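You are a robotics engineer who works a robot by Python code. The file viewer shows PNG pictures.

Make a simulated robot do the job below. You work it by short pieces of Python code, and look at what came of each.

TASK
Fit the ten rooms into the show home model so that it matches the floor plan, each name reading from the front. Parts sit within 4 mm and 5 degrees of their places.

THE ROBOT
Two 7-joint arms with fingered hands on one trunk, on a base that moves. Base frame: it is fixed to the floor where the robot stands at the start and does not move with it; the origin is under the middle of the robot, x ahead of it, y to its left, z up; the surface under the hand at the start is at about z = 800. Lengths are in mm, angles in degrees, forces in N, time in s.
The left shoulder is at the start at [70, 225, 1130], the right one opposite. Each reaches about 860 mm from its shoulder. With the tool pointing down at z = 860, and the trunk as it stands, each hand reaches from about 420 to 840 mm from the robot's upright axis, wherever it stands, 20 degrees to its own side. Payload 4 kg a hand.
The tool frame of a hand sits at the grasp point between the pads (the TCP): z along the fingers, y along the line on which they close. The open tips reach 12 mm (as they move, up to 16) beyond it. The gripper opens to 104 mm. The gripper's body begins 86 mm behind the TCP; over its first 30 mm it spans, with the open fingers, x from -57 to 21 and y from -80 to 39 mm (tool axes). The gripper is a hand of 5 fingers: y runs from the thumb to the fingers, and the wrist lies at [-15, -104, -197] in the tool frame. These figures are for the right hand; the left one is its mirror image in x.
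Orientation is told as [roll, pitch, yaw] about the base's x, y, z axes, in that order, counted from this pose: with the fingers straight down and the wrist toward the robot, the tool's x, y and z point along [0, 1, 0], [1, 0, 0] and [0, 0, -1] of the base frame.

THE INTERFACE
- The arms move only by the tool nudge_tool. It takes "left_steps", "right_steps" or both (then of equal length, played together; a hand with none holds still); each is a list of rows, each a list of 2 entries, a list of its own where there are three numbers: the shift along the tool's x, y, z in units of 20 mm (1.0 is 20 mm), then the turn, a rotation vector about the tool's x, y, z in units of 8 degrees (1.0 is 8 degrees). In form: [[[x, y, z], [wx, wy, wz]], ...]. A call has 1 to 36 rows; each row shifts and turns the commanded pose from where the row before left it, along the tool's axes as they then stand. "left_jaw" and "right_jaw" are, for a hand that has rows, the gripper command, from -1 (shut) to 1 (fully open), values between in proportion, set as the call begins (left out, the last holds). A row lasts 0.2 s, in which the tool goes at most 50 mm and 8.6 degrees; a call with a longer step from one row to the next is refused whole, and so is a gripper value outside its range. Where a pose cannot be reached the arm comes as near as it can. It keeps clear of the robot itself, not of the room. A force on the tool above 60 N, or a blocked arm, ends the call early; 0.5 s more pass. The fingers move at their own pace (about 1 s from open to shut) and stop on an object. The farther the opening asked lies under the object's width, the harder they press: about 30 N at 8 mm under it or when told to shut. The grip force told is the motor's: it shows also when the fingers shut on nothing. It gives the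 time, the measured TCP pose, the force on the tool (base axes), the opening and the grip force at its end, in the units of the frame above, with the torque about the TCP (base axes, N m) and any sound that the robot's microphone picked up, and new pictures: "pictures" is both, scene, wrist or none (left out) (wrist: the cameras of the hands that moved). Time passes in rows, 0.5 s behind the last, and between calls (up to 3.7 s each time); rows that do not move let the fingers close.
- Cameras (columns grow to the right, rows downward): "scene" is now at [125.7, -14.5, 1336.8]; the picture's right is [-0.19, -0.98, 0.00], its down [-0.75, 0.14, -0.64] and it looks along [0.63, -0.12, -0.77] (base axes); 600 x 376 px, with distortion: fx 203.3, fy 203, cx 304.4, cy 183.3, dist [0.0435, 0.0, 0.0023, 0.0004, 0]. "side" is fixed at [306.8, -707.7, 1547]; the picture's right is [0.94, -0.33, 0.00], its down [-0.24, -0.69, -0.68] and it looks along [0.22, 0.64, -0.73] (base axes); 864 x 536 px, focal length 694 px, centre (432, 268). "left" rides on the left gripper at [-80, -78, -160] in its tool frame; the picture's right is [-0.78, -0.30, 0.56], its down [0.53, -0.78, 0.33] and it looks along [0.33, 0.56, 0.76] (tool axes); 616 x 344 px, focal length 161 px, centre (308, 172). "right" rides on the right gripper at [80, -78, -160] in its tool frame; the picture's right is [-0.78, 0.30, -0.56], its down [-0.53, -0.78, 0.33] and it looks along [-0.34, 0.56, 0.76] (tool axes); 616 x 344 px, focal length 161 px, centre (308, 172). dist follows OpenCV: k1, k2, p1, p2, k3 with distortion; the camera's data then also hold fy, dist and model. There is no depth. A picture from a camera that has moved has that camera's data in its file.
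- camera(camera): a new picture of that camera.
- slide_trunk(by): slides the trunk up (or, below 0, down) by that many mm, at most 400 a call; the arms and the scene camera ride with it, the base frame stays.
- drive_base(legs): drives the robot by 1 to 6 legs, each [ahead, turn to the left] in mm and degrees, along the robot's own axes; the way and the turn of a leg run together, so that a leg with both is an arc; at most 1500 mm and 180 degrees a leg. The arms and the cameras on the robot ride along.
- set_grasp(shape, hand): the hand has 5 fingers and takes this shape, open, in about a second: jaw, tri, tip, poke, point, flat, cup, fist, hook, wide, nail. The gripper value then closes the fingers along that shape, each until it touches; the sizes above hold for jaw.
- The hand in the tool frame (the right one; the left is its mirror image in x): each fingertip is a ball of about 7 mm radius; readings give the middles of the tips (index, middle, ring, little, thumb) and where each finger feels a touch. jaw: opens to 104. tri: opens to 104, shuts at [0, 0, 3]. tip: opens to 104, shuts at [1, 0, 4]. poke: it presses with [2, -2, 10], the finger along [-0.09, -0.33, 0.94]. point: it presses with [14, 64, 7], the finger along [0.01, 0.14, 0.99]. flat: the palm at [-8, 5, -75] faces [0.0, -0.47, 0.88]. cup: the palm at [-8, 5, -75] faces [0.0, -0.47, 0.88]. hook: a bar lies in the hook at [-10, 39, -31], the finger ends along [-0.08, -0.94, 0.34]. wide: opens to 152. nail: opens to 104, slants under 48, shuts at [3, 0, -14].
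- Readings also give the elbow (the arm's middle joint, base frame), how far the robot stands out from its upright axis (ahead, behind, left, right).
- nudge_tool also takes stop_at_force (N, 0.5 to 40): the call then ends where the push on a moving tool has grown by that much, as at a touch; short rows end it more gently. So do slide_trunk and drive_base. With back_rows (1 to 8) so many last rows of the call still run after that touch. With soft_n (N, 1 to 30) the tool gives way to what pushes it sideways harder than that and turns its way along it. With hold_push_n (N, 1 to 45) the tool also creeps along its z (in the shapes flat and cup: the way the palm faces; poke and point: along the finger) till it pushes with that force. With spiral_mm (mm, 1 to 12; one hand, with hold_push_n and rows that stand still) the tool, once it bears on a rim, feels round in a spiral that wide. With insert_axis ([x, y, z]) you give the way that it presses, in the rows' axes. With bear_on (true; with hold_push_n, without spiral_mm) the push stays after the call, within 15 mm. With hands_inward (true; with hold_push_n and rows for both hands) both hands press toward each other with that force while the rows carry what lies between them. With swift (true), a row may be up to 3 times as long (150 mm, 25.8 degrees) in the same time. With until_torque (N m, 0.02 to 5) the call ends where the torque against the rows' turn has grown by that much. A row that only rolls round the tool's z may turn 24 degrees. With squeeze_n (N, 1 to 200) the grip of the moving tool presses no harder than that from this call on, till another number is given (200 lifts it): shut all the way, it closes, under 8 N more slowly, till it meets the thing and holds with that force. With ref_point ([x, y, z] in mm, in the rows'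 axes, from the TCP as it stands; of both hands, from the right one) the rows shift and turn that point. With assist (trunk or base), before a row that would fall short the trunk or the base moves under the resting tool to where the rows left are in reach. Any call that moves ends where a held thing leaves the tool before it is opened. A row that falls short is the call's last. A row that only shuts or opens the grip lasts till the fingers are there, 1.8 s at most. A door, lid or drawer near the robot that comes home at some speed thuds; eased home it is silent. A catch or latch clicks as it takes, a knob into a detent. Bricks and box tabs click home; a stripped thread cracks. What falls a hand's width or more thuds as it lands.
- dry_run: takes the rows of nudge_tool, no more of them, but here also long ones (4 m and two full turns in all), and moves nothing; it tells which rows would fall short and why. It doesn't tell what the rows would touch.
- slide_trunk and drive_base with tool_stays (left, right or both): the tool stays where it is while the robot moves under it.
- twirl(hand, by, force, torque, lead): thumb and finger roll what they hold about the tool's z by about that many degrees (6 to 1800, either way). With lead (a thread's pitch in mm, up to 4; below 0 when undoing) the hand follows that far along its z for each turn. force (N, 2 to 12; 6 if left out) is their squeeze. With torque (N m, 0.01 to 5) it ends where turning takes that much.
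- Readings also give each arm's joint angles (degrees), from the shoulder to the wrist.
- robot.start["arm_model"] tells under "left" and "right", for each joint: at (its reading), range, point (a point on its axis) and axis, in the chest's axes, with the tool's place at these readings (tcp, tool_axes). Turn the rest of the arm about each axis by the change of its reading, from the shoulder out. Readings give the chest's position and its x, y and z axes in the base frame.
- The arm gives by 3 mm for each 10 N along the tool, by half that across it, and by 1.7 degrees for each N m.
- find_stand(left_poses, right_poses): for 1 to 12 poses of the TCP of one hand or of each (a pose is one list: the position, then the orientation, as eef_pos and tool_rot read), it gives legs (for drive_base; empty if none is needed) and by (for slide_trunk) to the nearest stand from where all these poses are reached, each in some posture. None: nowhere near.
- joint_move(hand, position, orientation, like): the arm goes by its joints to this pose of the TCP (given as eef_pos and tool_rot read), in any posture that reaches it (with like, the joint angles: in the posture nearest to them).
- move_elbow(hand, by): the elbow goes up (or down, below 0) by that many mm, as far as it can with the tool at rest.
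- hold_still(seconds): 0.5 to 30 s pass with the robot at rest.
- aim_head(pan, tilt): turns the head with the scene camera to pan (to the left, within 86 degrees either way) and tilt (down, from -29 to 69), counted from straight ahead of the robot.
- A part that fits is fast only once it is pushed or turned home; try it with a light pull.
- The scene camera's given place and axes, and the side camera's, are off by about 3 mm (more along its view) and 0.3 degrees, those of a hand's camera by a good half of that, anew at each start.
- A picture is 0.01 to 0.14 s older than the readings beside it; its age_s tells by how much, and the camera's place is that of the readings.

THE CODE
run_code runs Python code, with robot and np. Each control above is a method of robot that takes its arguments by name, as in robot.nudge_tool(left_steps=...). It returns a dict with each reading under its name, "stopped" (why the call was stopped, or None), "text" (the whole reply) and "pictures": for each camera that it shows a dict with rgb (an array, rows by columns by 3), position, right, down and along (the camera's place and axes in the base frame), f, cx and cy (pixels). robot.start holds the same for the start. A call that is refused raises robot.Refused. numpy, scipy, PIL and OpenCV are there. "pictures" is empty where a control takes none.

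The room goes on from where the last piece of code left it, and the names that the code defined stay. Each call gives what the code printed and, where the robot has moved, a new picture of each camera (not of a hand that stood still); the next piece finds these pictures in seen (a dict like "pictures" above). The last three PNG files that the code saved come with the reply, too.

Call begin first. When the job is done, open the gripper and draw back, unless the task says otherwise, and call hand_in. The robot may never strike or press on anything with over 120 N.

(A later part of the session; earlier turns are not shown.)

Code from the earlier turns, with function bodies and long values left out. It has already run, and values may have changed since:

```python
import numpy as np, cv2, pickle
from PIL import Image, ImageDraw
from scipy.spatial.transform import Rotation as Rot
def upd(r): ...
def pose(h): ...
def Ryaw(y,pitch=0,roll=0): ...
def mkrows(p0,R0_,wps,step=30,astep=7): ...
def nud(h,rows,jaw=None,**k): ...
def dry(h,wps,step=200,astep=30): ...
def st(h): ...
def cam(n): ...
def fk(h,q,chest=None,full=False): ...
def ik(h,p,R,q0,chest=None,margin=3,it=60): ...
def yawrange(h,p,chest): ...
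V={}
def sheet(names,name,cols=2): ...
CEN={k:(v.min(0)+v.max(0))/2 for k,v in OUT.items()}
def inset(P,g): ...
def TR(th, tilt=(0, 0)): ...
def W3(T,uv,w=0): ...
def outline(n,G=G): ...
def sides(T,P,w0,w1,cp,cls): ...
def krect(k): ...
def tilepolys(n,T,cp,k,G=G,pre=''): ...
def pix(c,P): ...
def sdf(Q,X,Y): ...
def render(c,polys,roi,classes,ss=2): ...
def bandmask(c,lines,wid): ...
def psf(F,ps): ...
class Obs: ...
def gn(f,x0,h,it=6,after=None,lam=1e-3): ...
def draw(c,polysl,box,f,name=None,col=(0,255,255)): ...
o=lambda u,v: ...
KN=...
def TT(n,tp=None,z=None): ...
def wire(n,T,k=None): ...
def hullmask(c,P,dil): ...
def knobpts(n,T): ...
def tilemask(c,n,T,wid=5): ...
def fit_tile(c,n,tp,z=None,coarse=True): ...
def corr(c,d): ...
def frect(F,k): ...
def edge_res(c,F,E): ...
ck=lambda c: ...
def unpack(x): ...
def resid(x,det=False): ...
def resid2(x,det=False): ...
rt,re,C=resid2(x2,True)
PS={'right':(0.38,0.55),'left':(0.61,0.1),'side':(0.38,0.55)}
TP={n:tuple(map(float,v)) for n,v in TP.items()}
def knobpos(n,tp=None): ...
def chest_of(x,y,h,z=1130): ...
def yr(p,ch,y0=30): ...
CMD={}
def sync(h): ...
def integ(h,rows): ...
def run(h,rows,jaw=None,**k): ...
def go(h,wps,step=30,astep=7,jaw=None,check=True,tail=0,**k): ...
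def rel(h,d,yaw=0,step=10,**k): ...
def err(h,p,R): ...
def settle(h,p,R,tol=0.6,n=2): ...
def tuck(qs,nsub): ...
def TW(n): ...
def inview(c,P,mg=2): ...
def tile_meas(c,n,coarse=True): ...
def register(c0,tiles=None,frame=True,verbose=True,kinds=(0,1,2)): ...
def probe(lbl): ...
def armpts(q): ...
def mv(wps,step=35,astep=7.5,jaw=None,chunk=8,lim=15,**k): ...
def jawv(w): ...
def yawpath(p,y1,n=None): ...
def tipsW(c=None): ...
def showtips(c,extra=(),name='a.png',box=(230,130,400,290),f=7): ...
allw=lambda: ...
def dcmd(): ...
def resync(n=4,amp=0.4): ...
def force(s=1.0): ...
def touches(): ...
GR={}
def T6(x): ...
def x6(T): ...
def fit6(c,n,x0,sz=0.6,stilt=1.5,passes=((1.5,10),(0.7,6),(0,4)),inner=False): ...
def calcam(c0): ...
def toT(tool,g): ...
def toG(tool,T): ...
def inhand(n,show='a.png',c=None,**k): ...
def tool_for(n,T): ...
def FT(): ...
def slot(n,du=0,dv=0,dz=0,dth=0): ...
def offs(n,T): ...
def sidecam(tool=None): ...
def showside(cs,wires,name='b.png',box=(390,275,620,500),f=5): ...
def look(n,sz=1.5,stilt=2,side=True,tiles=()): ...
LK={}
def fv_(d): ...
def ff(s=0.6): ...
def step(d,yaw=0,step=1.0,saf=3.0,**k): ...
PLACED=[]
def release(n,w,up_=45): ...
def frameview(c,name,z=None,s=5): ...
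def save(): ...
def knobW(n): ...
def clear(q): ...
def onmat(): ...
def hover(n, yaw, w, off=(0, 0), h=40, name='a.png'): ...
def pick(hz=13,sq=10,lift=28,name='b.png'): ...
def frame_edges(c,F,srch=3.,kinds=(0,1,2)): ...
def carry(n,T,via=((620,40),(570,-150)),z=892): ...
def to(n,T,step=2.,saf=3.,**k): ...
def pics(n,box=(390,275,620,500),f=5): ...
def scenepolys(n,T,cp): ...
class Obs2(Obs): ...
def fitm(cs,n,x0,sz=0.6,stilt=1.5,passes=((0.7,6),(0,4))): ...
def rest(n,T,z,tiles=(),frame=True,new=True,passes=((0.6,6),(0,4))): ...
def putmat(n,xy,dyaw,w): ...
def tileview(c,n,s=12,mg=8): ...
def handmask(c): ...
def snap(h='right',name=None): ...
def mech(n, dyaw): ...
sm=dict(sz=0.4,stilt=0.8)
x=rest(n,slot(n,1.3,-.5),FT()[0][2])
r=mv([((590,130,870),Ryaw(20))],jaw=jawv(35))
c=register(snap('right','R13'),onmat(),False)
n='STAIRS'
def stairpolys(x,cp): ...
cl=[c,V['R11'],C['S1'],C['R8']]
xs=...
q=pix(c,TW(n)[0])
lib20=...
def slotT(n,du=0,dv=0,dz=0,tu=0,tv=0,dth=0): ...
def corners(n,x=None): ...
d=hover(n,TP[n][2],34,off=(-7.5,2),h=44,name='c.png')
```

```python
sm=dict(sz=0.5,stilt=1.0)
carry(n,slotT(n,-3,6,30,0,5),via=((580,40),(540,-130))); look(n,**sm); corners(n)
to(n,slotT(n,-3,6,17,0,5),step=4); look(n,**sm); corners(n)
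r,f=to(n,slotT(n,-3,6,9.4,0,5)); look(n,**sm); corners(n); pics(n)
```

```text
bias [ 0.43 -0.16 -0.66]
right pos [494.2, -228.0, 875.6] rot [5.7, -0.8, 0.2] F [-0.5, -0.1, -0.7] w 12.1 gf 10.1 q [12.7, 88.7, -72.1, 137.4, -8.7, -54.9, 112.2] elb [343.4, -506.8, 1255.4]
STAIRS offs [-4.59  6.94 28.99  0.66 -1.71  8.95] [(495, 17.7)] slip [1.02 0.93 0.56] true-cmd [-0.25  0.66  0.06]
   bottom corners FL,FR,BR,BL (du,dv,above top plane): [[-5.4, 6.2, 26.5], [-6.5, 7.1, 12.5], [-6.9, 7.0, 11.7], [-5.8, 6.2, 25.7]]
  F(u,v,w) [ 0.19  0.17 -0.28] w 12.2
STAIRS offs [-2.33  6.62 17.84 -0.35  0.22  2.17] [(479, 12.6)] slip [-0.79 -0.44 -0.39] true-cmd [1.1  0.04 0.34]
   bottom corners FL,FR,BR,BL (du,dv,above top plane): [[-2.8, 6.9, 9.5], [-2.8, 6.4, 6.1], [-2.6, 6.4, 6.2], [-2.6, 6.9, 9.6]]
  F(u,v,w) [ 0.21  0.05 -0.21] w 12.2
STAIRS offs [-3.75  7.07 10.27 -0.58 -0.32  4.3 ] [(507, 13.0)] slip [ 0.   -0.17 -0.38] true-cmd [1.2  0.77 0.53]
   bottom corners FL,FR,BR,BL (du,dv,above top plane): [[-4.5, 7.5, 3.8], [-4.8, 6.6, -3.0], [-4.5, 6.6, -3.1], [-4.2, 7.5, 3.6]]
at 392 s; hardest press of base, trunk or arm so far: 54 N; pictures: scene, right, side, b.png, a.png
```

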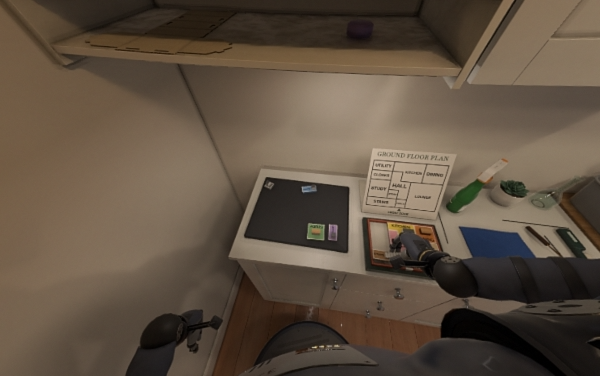

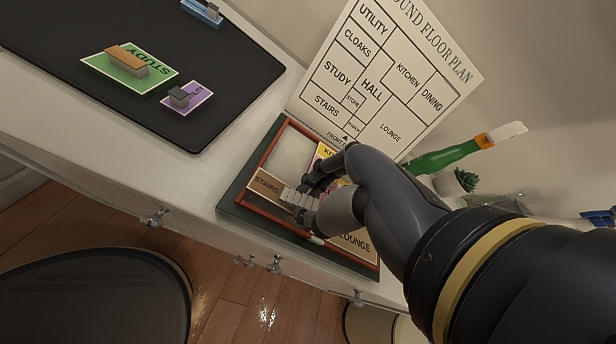

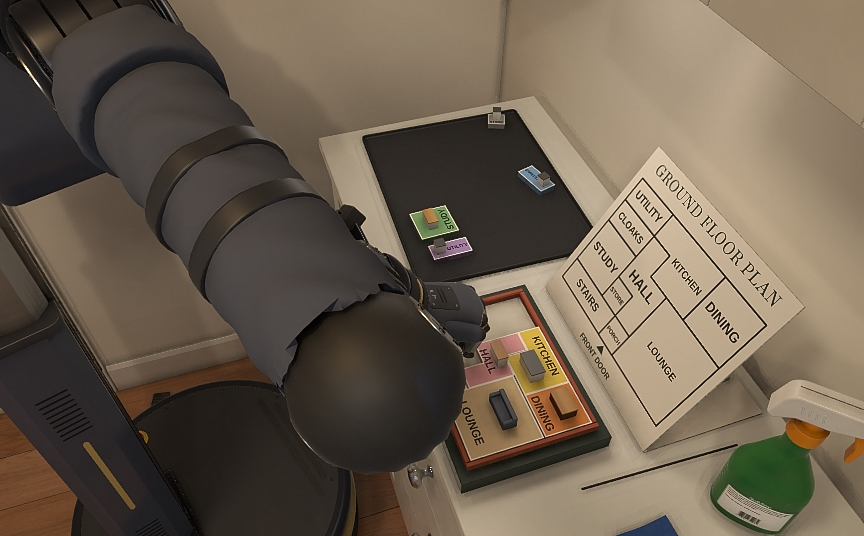

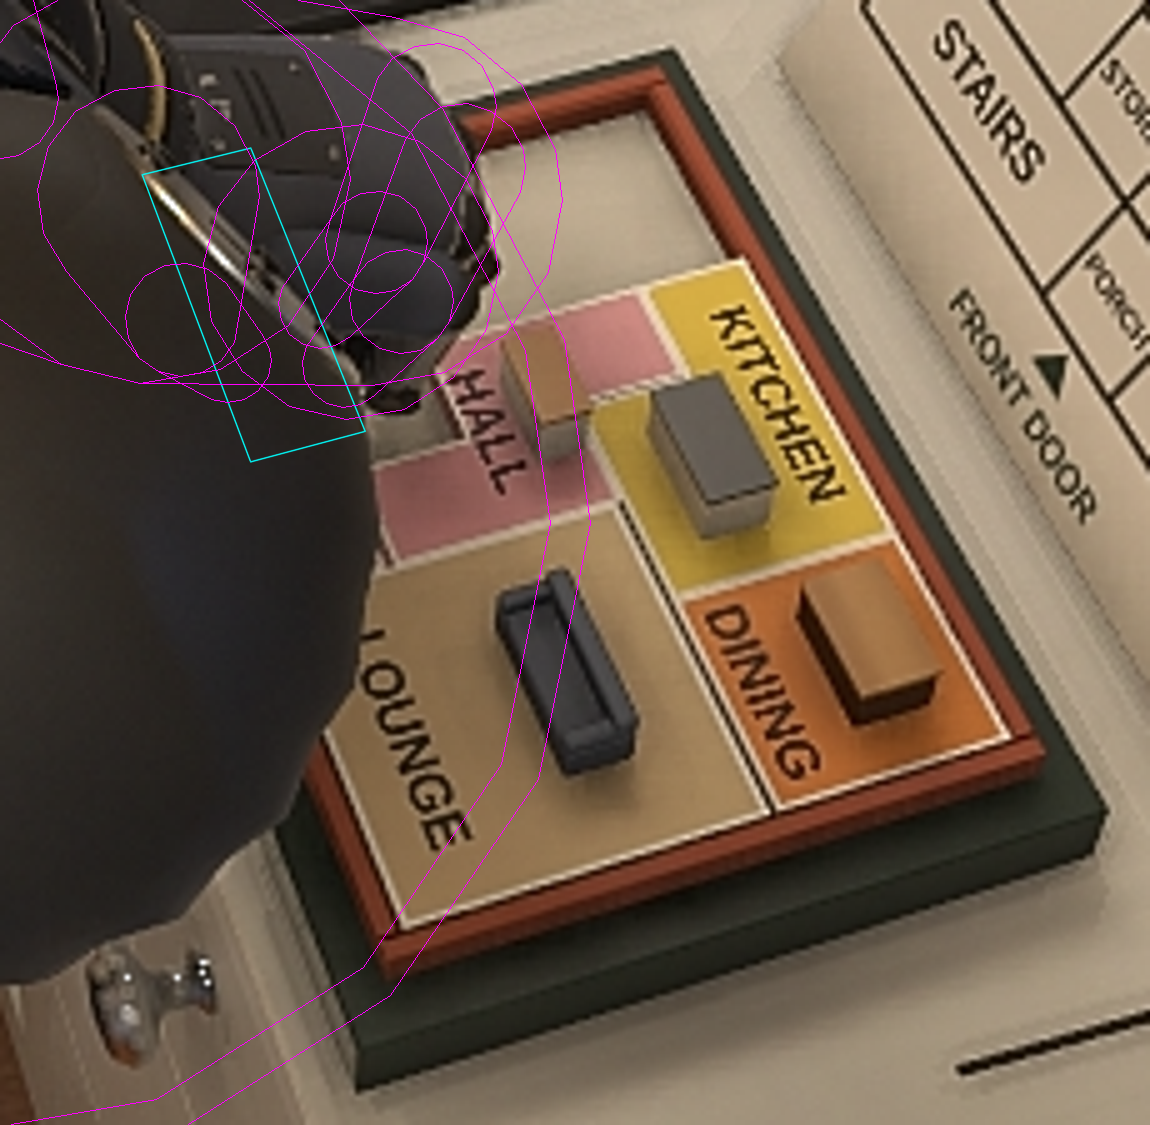

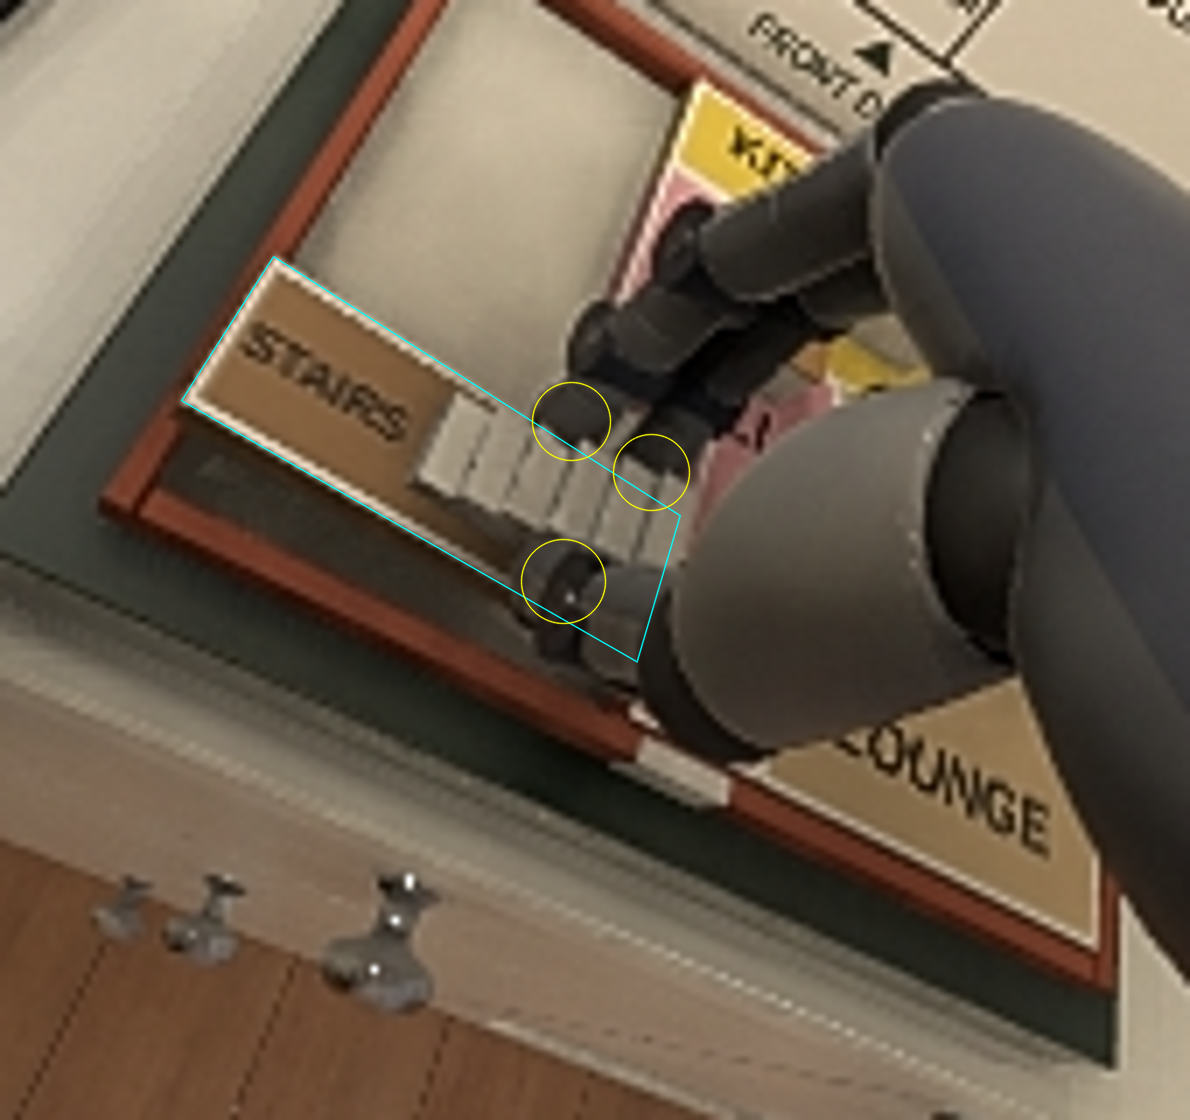

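```python
sm=dict(sz=0.15,stilt=0.1)
st('right')
r,f=to(n,slotT(n,3.4,6,8.6,0,5),step=1,saf=4); look(n,**sm); corners(n)
p_,R_=CMD['right']; g0=GR[n]
```

```text
right pos [493.2, -226.7, 857.4] rot [4.8, -1.7, -0.5] F [-0.2, -0.9, -0.6] w 12.2 gf 10.1 q [11.3, 85.1, -72.9, 134.8, -12.1, -57.2, 113.3] elb [346.8, -503.0, 1236.3]
  F(u,v,w) [-0.09  0.47 -0.13] w 12.2
STAIRS offs [ 2.49  6.6  10.07 -0.06 -0.04  5.39] [(501, 21.3)] slip [ 0.04  0.01 -0.04] true-cmd [0.58 0.79 1.28]
   bottom corners FL,FR,BR,BL (du,dv,above top plane): [[1.7, 6.6, 4.3], [1.3, 6.6, -4.1], [1.4, 6.6, -4.1], [1.8, 6.6, 4.3]]
at 395 s; hardest press of base, trunk or arm so far: 54 N; pictures: scene, right, side
```

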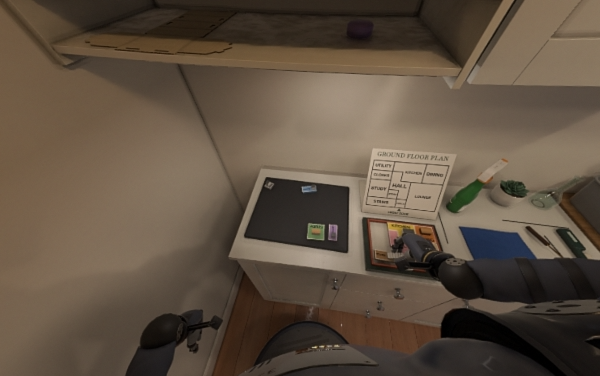

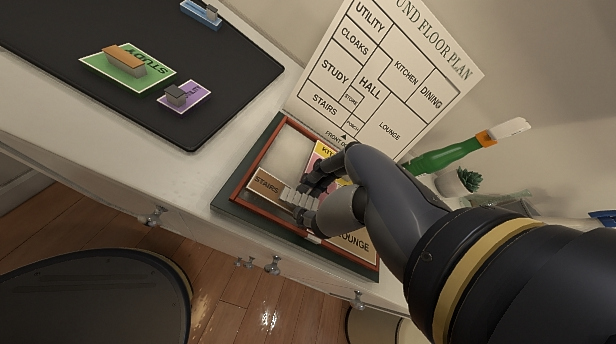

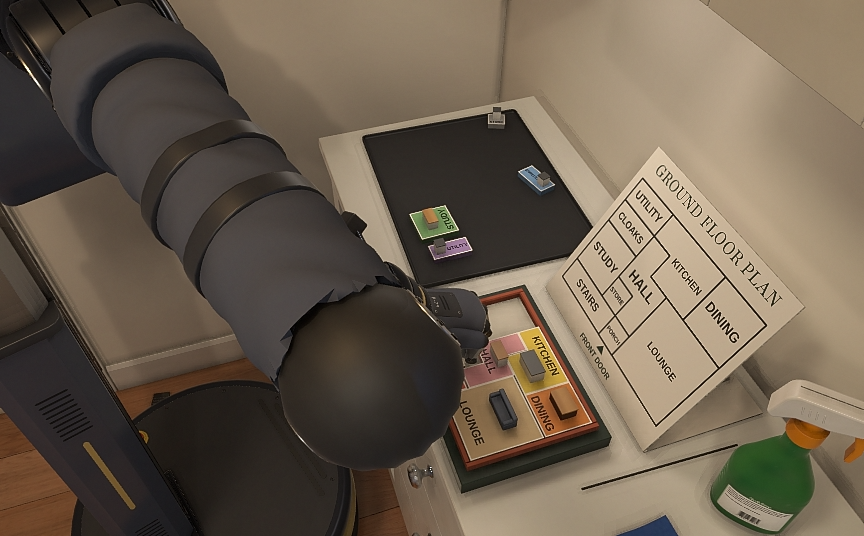

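```python
r,f=to(n,slotT(n,3.6,6,4.5,0,3),step=1,saf=4); look(n,**sm); corners(n)
if not r['stopped']:
    r,f=to(n,slotT(n,2.0,5,1.0,0,0),step=1,saf=4); look(n,**sm); corners(n)
pics(n)
```

```text
F(u,v,w) [-0.5   0.21 -0.16] w 13.2
STAIRS offs [ 2.02  7.52  6.49 -0.96 -0.03  3.49] [(502, 24.8)] slip [-0.05  0.63 -0.21] true-cmd [0.94 1.56 1.63]
   bottom corners FL,FR,BR,BL (du,dv,above top plane): [[1.2, 8.3, -0.7], [1.1, 6.8, -6.2], [1.6, 6.8, -6.2], [1.7, 8.3, -0.8]]
  F(u,v,w) [ 0.24 -0.1  -0.32] w 14.2
STAIRS offs [ 1.44  7.2   1.96  1.27 -0.23  0.22] [(496, 18.8)] slip [-0.52 -0.52 -0.03] true-cmd [2.6  1.   0.87]
   bottom corners FL,FR,BR,BL (du,dv,above top plane): [[1.7, 6.2, -7.8], [1.7, 8.1, -8.2], [1.1, 8.1, -8.3], [1.1, 6.2, -7.9]]
at 398 s; hardest press of base, trunk or arm so far: 54 N; pictures: scene, right, side, b.png, a.png
```

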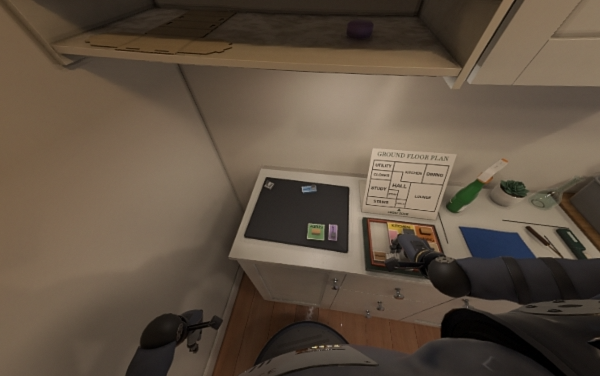

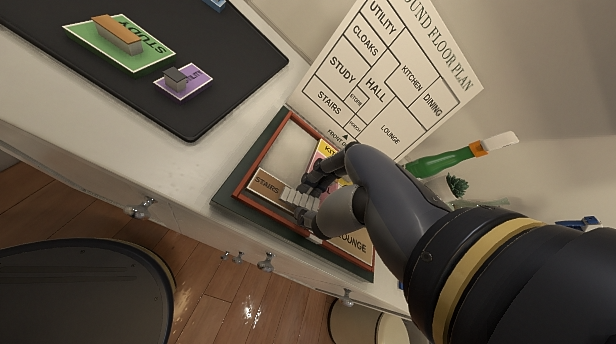

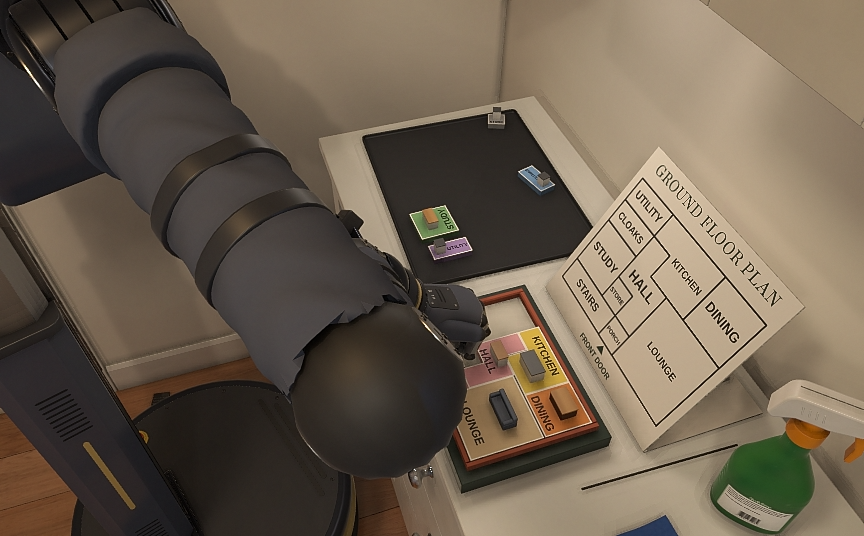

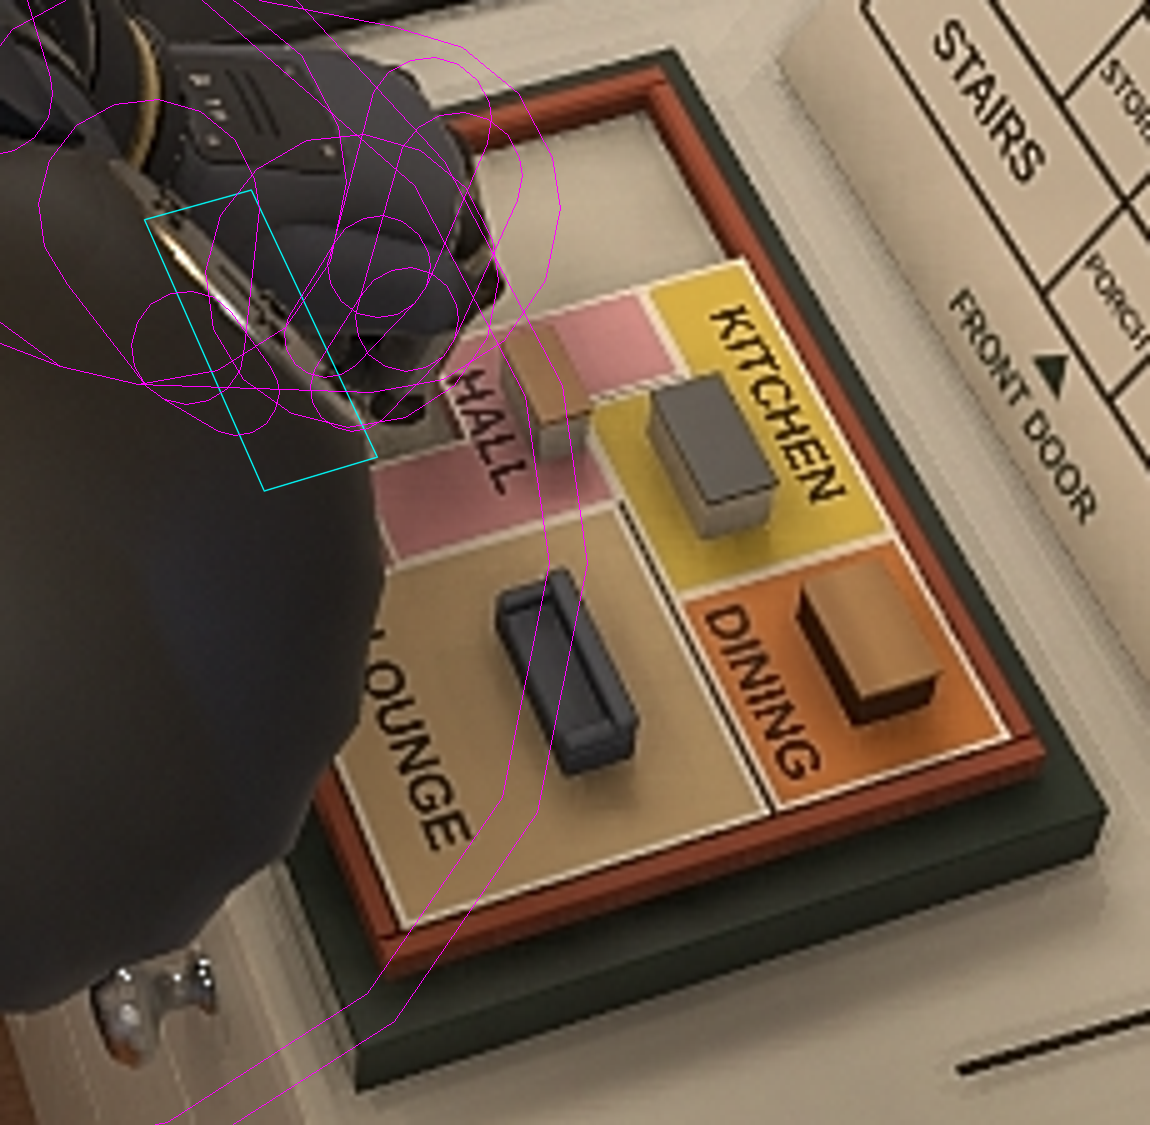

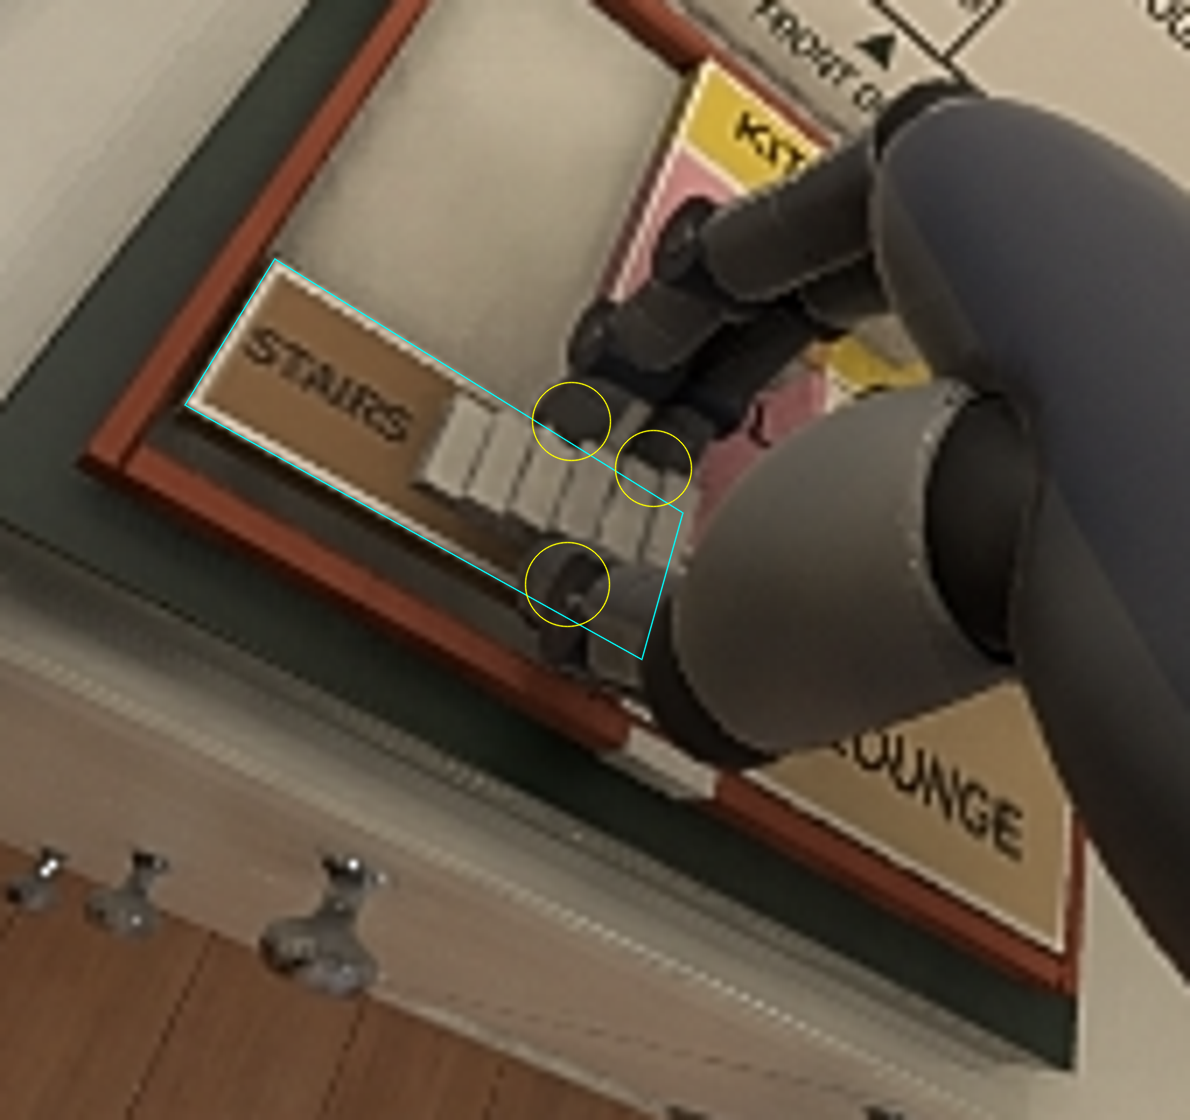

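```python
r,f=step((-0.7,-6,-0.5),yaw=-0.7,step=1.5,saf=4); x=look(n,**sm); corners(n)
o_=offs(n,T6(x))
r,f=step((0,-0.5-o_[1]-1.3,-o_[2]),step=0.8,saf=4); x=look(n,**sm); corners(n)
```

```text
step (-0.7, -6, -0.5) F(u,v,w) [ 0.   -0.01 -0.23] w 14.2
STAIRS offs [ 0.78  1.01  1.67  0.38 -0.15  0.28] [(506, 19.9)] slip [0.11 0.11 0.06] true-cmd [2.1  0.84 1.14]
   bottom corners FL,FR,BR,BL (du,dv,above top plane): [[0.8, 0.7, -8.1], [0.8, 1.3, -8.5], [0.6, 1.3, -8.6], [0.6, 0.7, -8.1]]
  step (0, np.float64(-2.8099760595895953), np.float64(-1.6709020449256966)) F(u,v,w) [-0.44  2.85  0.29] w 14.3
STAIRS offs [ 0.61 -1.39  1.36  0.28  0.13  0.37] [(512, 18.9)] slip [ 0.08  0.49 -0.27] true-cmd [2.   0.92 2.22]
   bottom corners FL,FR,BR,BL (du,dv,above top plane): [[0.6, -1.6, -8.4], [0.6, -1.1, -9.0], [0.5, -1.1, -8.9], [0.5, -1.6, -8.3]]
at 402 s; hardest press of base, trunk or arm so far: 54 N; pictures: scene, right, side
```

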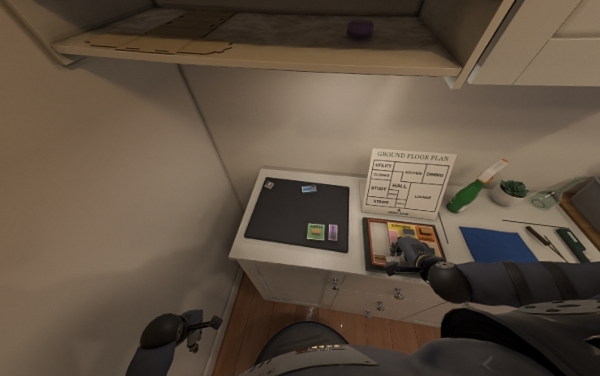

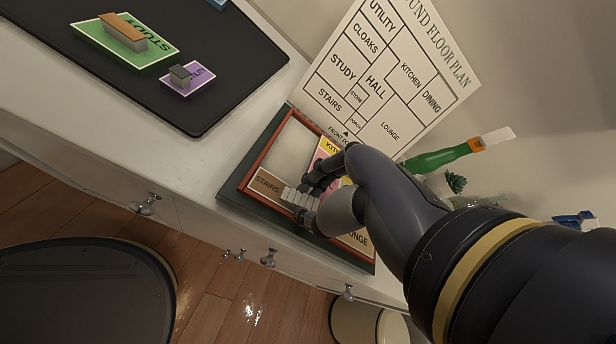

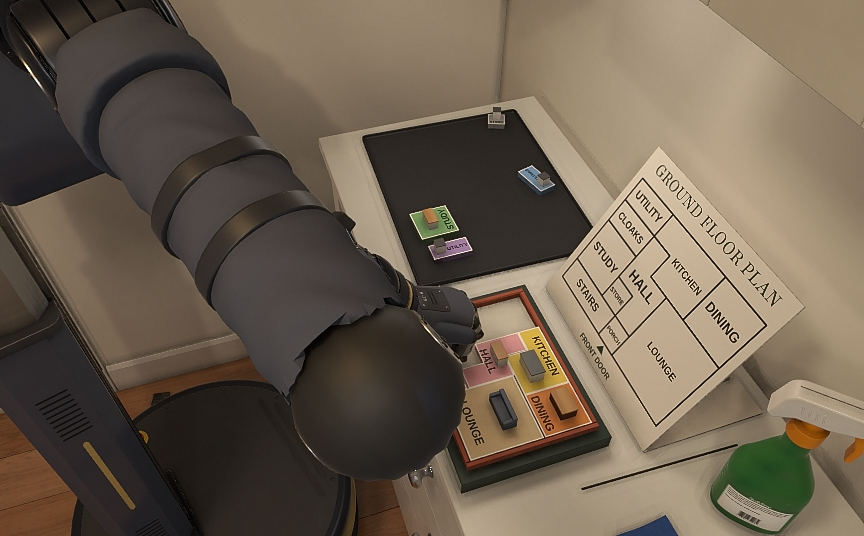

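```python
T=release(n,28,up_=50); PLACED.append(n)
r=mv([((540,-310,900),Ryaw(0))])
x=rest(n,slot(n,.6,-.5),FT()[0][2]); frameview(LK['c'],'b.png'); save()
r=mv([((570,-150,920),Ryaw(15)),((660,80,1000),Ryaw(50))])
upd(robot.set_grasp(shape='tip',hand='right'))
r=upd(robot.slide_trunk(by=-100)); sync('right'); st('right'); st('left')
n='STORE'; hover(n,TP[n][2],31)
```

```text
released 29.6 [] [0.18 0.03 0.  ]
STAIRS rests at [ 485.13 -208.58  833.76   -0.9     0.06    1.35] offs [ 0.52 -0.38 -0.72 -0.05 -1.35  0.04] [(1048, 13.5)]
right pos [661.9, 79.4, 902.4] rot [-0.1, 0.0, 49.9] F [-0.5, -0.1, 0.3] w 102.4 gf 0.0 q [58.2, 37.4, -62.9, 104.9, 50.6, -68.9, 27.9] elb [515.7, -299.5, 1044.0]
left pos [229.1, 351.4, 602.1] rot [7.9, 28.4, 20.5] F [-0.2, 0.3, -0.8] w 14.8 gf 0.0 q [-30.2, 14.3, 0.5, 111.5, 4.9, -73.0, 5.5] elb [-63.1, 270.7, 891.2]
bias [-1.11  1.15  1.42]
reg [0. 0. 0. 0. 0. 0.] {} edges 0 
   true tcp [763.66 246.23 851.24] [ 0.33 -0.32 67.81] minus read [0. 0. 0.]
STORE moved by [-1.17  1.06 -0.15] rms 13.7 228
right pos [763.6, 244.4, 850.6] rot [0.4, -0.4, 67.7] F [0.1, -0.2, 0.5] w 28.2 gf 0.1 q [68.3, -0.6, -61.0, 36.7, 68.3, -53.5, -23.1] elb [524.1, -81.1, 1064.8]
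at 418 s; hardest press of base, trunk or arm so far: 54 N; pictures: scene, right, left, side, b.png, a.png
```

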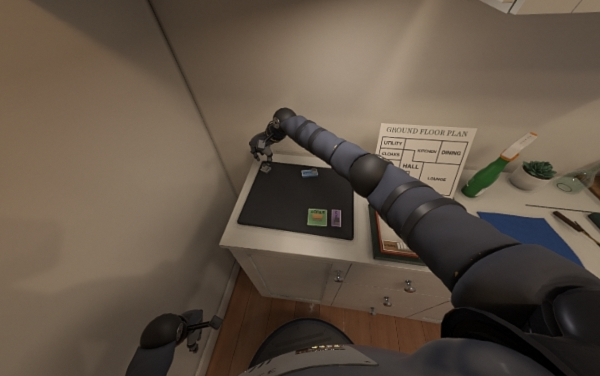

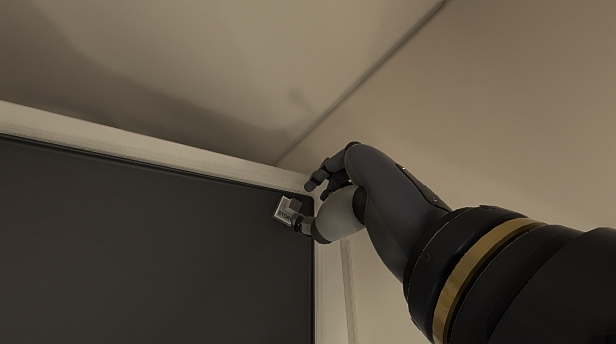

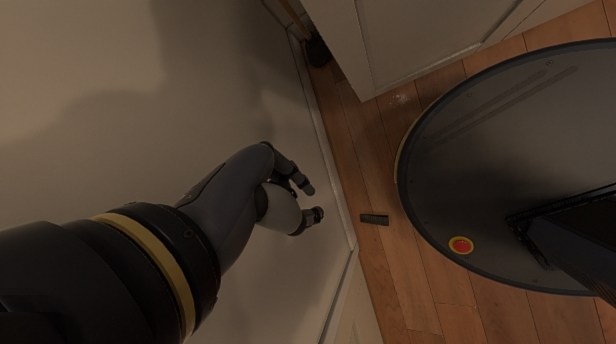

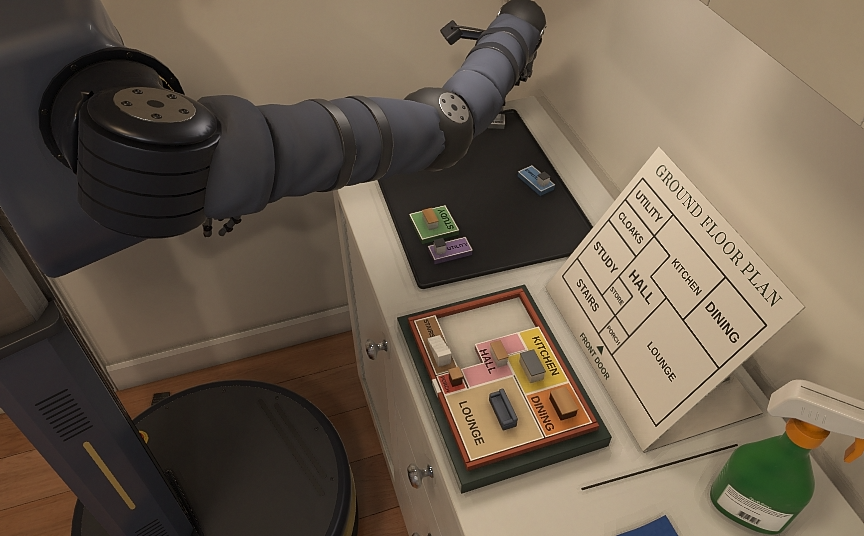

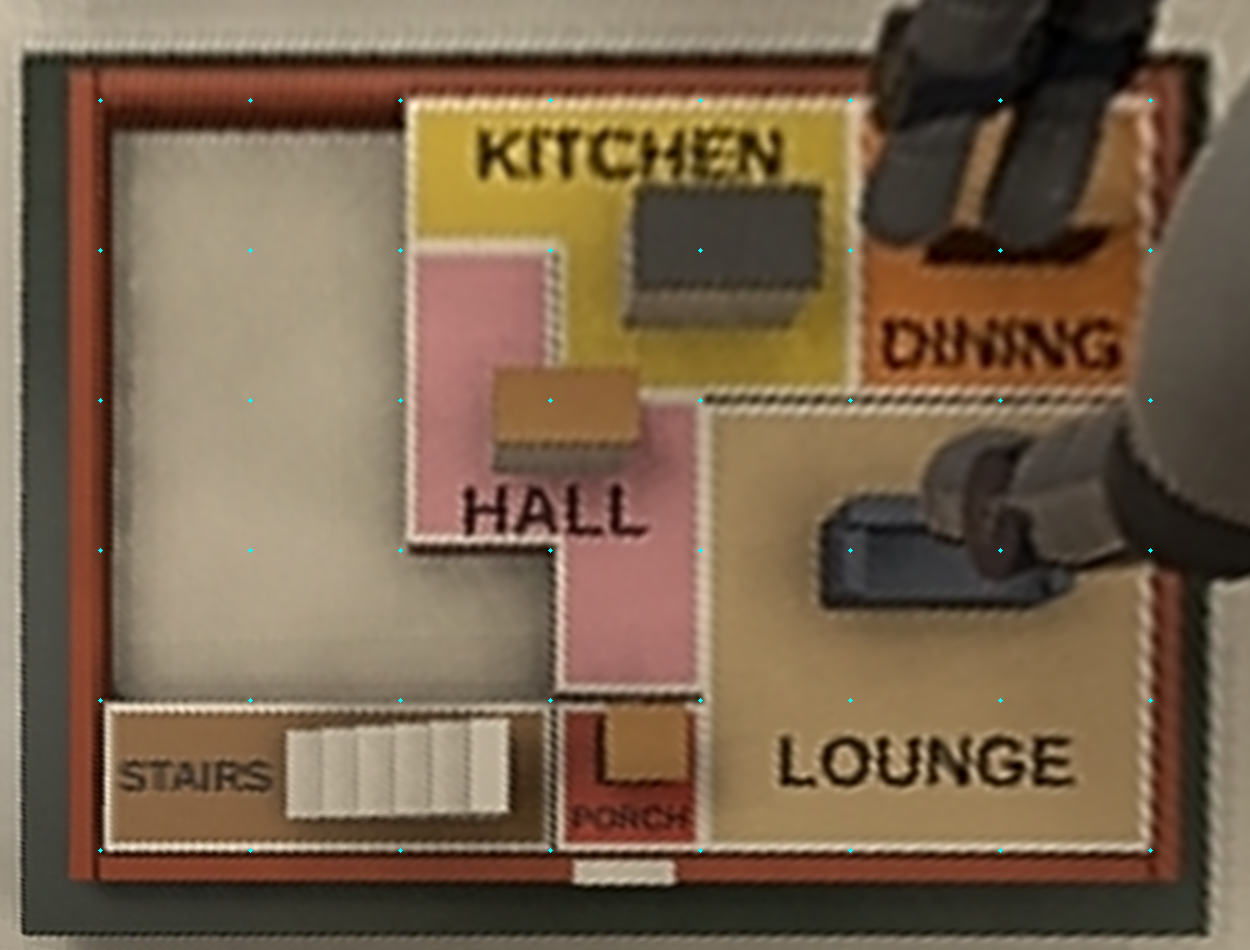

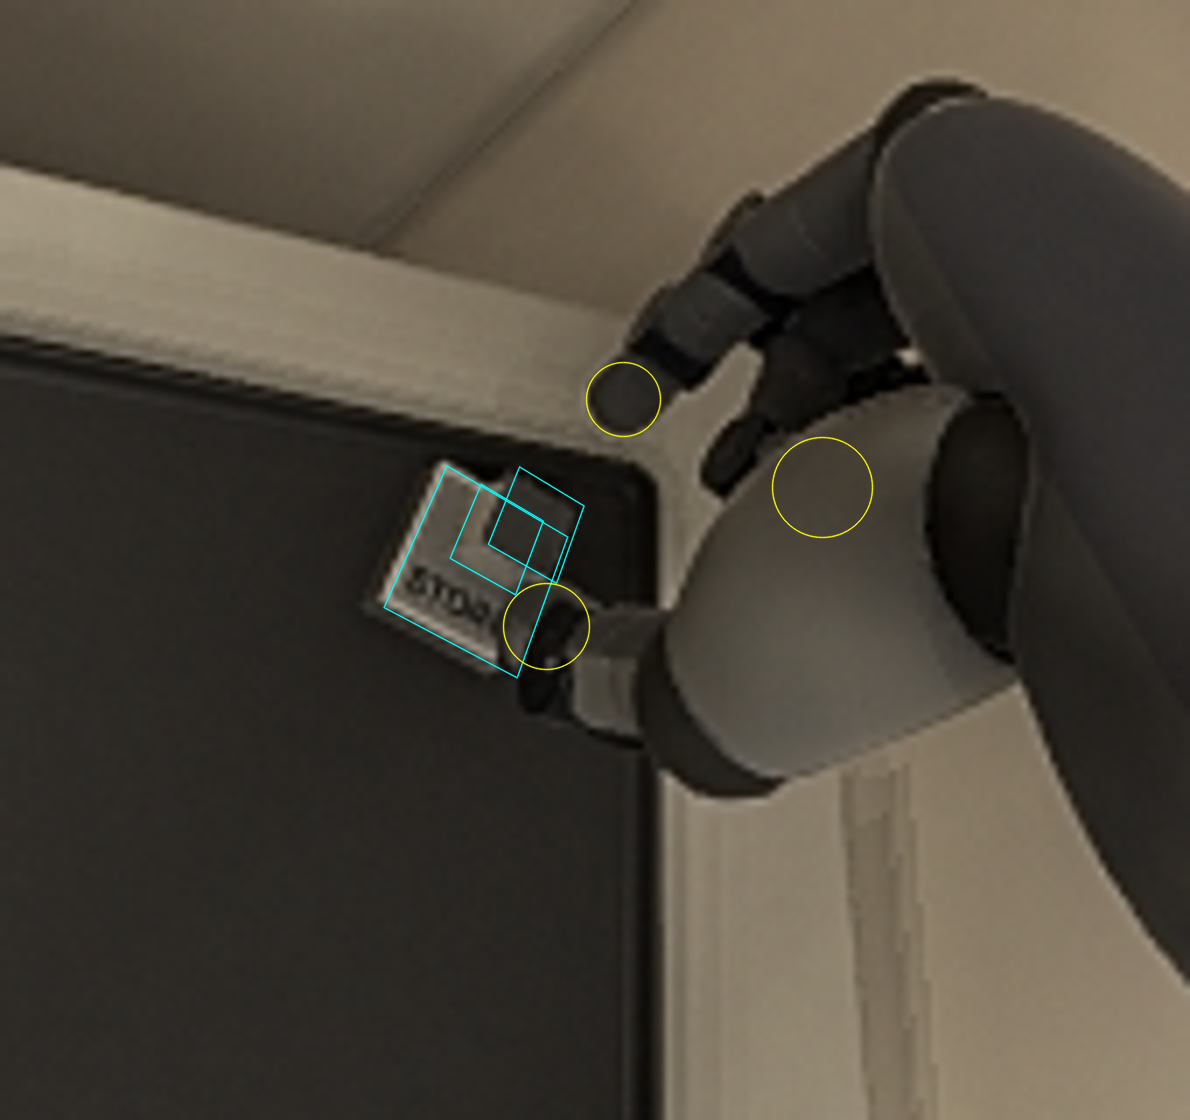

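```python
KN['STORE']=[0.2,6.5,14.5,14.5,16]
if pick(hz=13.5,sq=10):
    putmat(n,(660,90),-90,27)
    r=mv([(CMD['right'][0]+[0,0,5],None)])
    r=upd(robot.slide_trunk(by=100)); sync('right'); st('right')
    r=mv(yawpath((690,10,880),20)); c=register(snap('right','R14'),[t for t in onmat() if t!=n],False)
    x_,e_,ob=fit_tile(c,n,TP[n]); print(x_,e_); TP[n]=tuple(map(float,x_))
    Image.fromarray(np.hstack([tileview(c,n),tileview(c,'CLOAKS')])).save('a.png')
```

```text
right pos [763.2, 244.2, 828.3] rot [0.3, -0.3, 67.7] F [-0.3, -0.2, 0.2] w 28.2 gf 0.0 q [66.5, -1.5, -60.7, 34.2, 68.2, -51.3, -25.4] elb [521.2, -78.4, 1056.7]
[ 0.   -0.06 -0.15] []
grip 5.6 9.9 [[1.3, 8.8, 5.3], [-8.5, -4.1, -56.0], [-24.8, -6.2, -63.7], [-36.0, -7.1, -69.7], [-0.1, -13.9, 2.5]] ['right_touch: [[0.7, 4.6, 4.6], -, -, -, [-0.8, -7.4, 3.0]]']
inhand STORE change [-0.47 -1.75  0.    2.22  0.    0.  ] now [759.62 237.71 814.41  69.69   0.     0.  ] rms 7.4 in tool [ 1.21 -7.14 13.1 ]
weight [ 0.14 -0.04 -0.06] ['right_touch: [[1.2, 3.9, 3.5], -, -, -, [0.5, -8.3, 2.9]]']
inhand STORE change [-2.79 -1.59 -0.02  1.67  0.14  0.11] now [756.5  237.14 842.72  71.39   0.17   0.05] rms 24.5 in tool [ 3.19 -9.67 13.11]
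bias [ 3.48 -1.67 -2.01]
inhand STORE change [ 2.06 -0.2   0.03 -5.42 -0.   -0.02] now [659.01  90.96 822.17 -23.89  -0.03   0.16] rms 11.5 in tool [ 3.79 -7.68 13.09]
[ 0.18 -0.3   1.26]
right pos [658.3, 86.4, 826.9] rot [0.3, -0.1, -17.4] F [-0.9, -0.6, 1.5] w 6.4 gf 10.2 q [51.3, 18.5, -68.3, 94.9, 16.4, -103.5, 93.5] elb [503.7, -200.0, 987.7]
released 26.6 [] [0.12 0.1  0.06]
STORE rests at [652.17  90.37 814.64 -18.62  -0.2    0.05] offs  [(250, 6.8)]
right pos [657.7, 87.0, 974.2] rot [0.3, 0.0, -17.3] F [0.7, -0.5, 1.1] w 26.6 gf 0.1 q [55.3, 18.5, -66.2, 98.5, 19.9, -109.2, 92.2] elb [516.4, -196.8, 1106.0]
reg [ 0.4  -0.06  0.43  0.03  0.02 -0.05] {'STUDY': 0.01, 'CLOAKS': 0.02} edges 0 
   true tcp [689.88  10.47 882.63] [-0.17 -0.37 20.38] minus read [ 0.64 -0.26 -0.01]
[652.28  90.18 -18.76] 8.670373826960201
at 442 s; hardest press of base, trunk or arm so far: 54 N; pictures: scene, right, left, side, b.png, a.png
```

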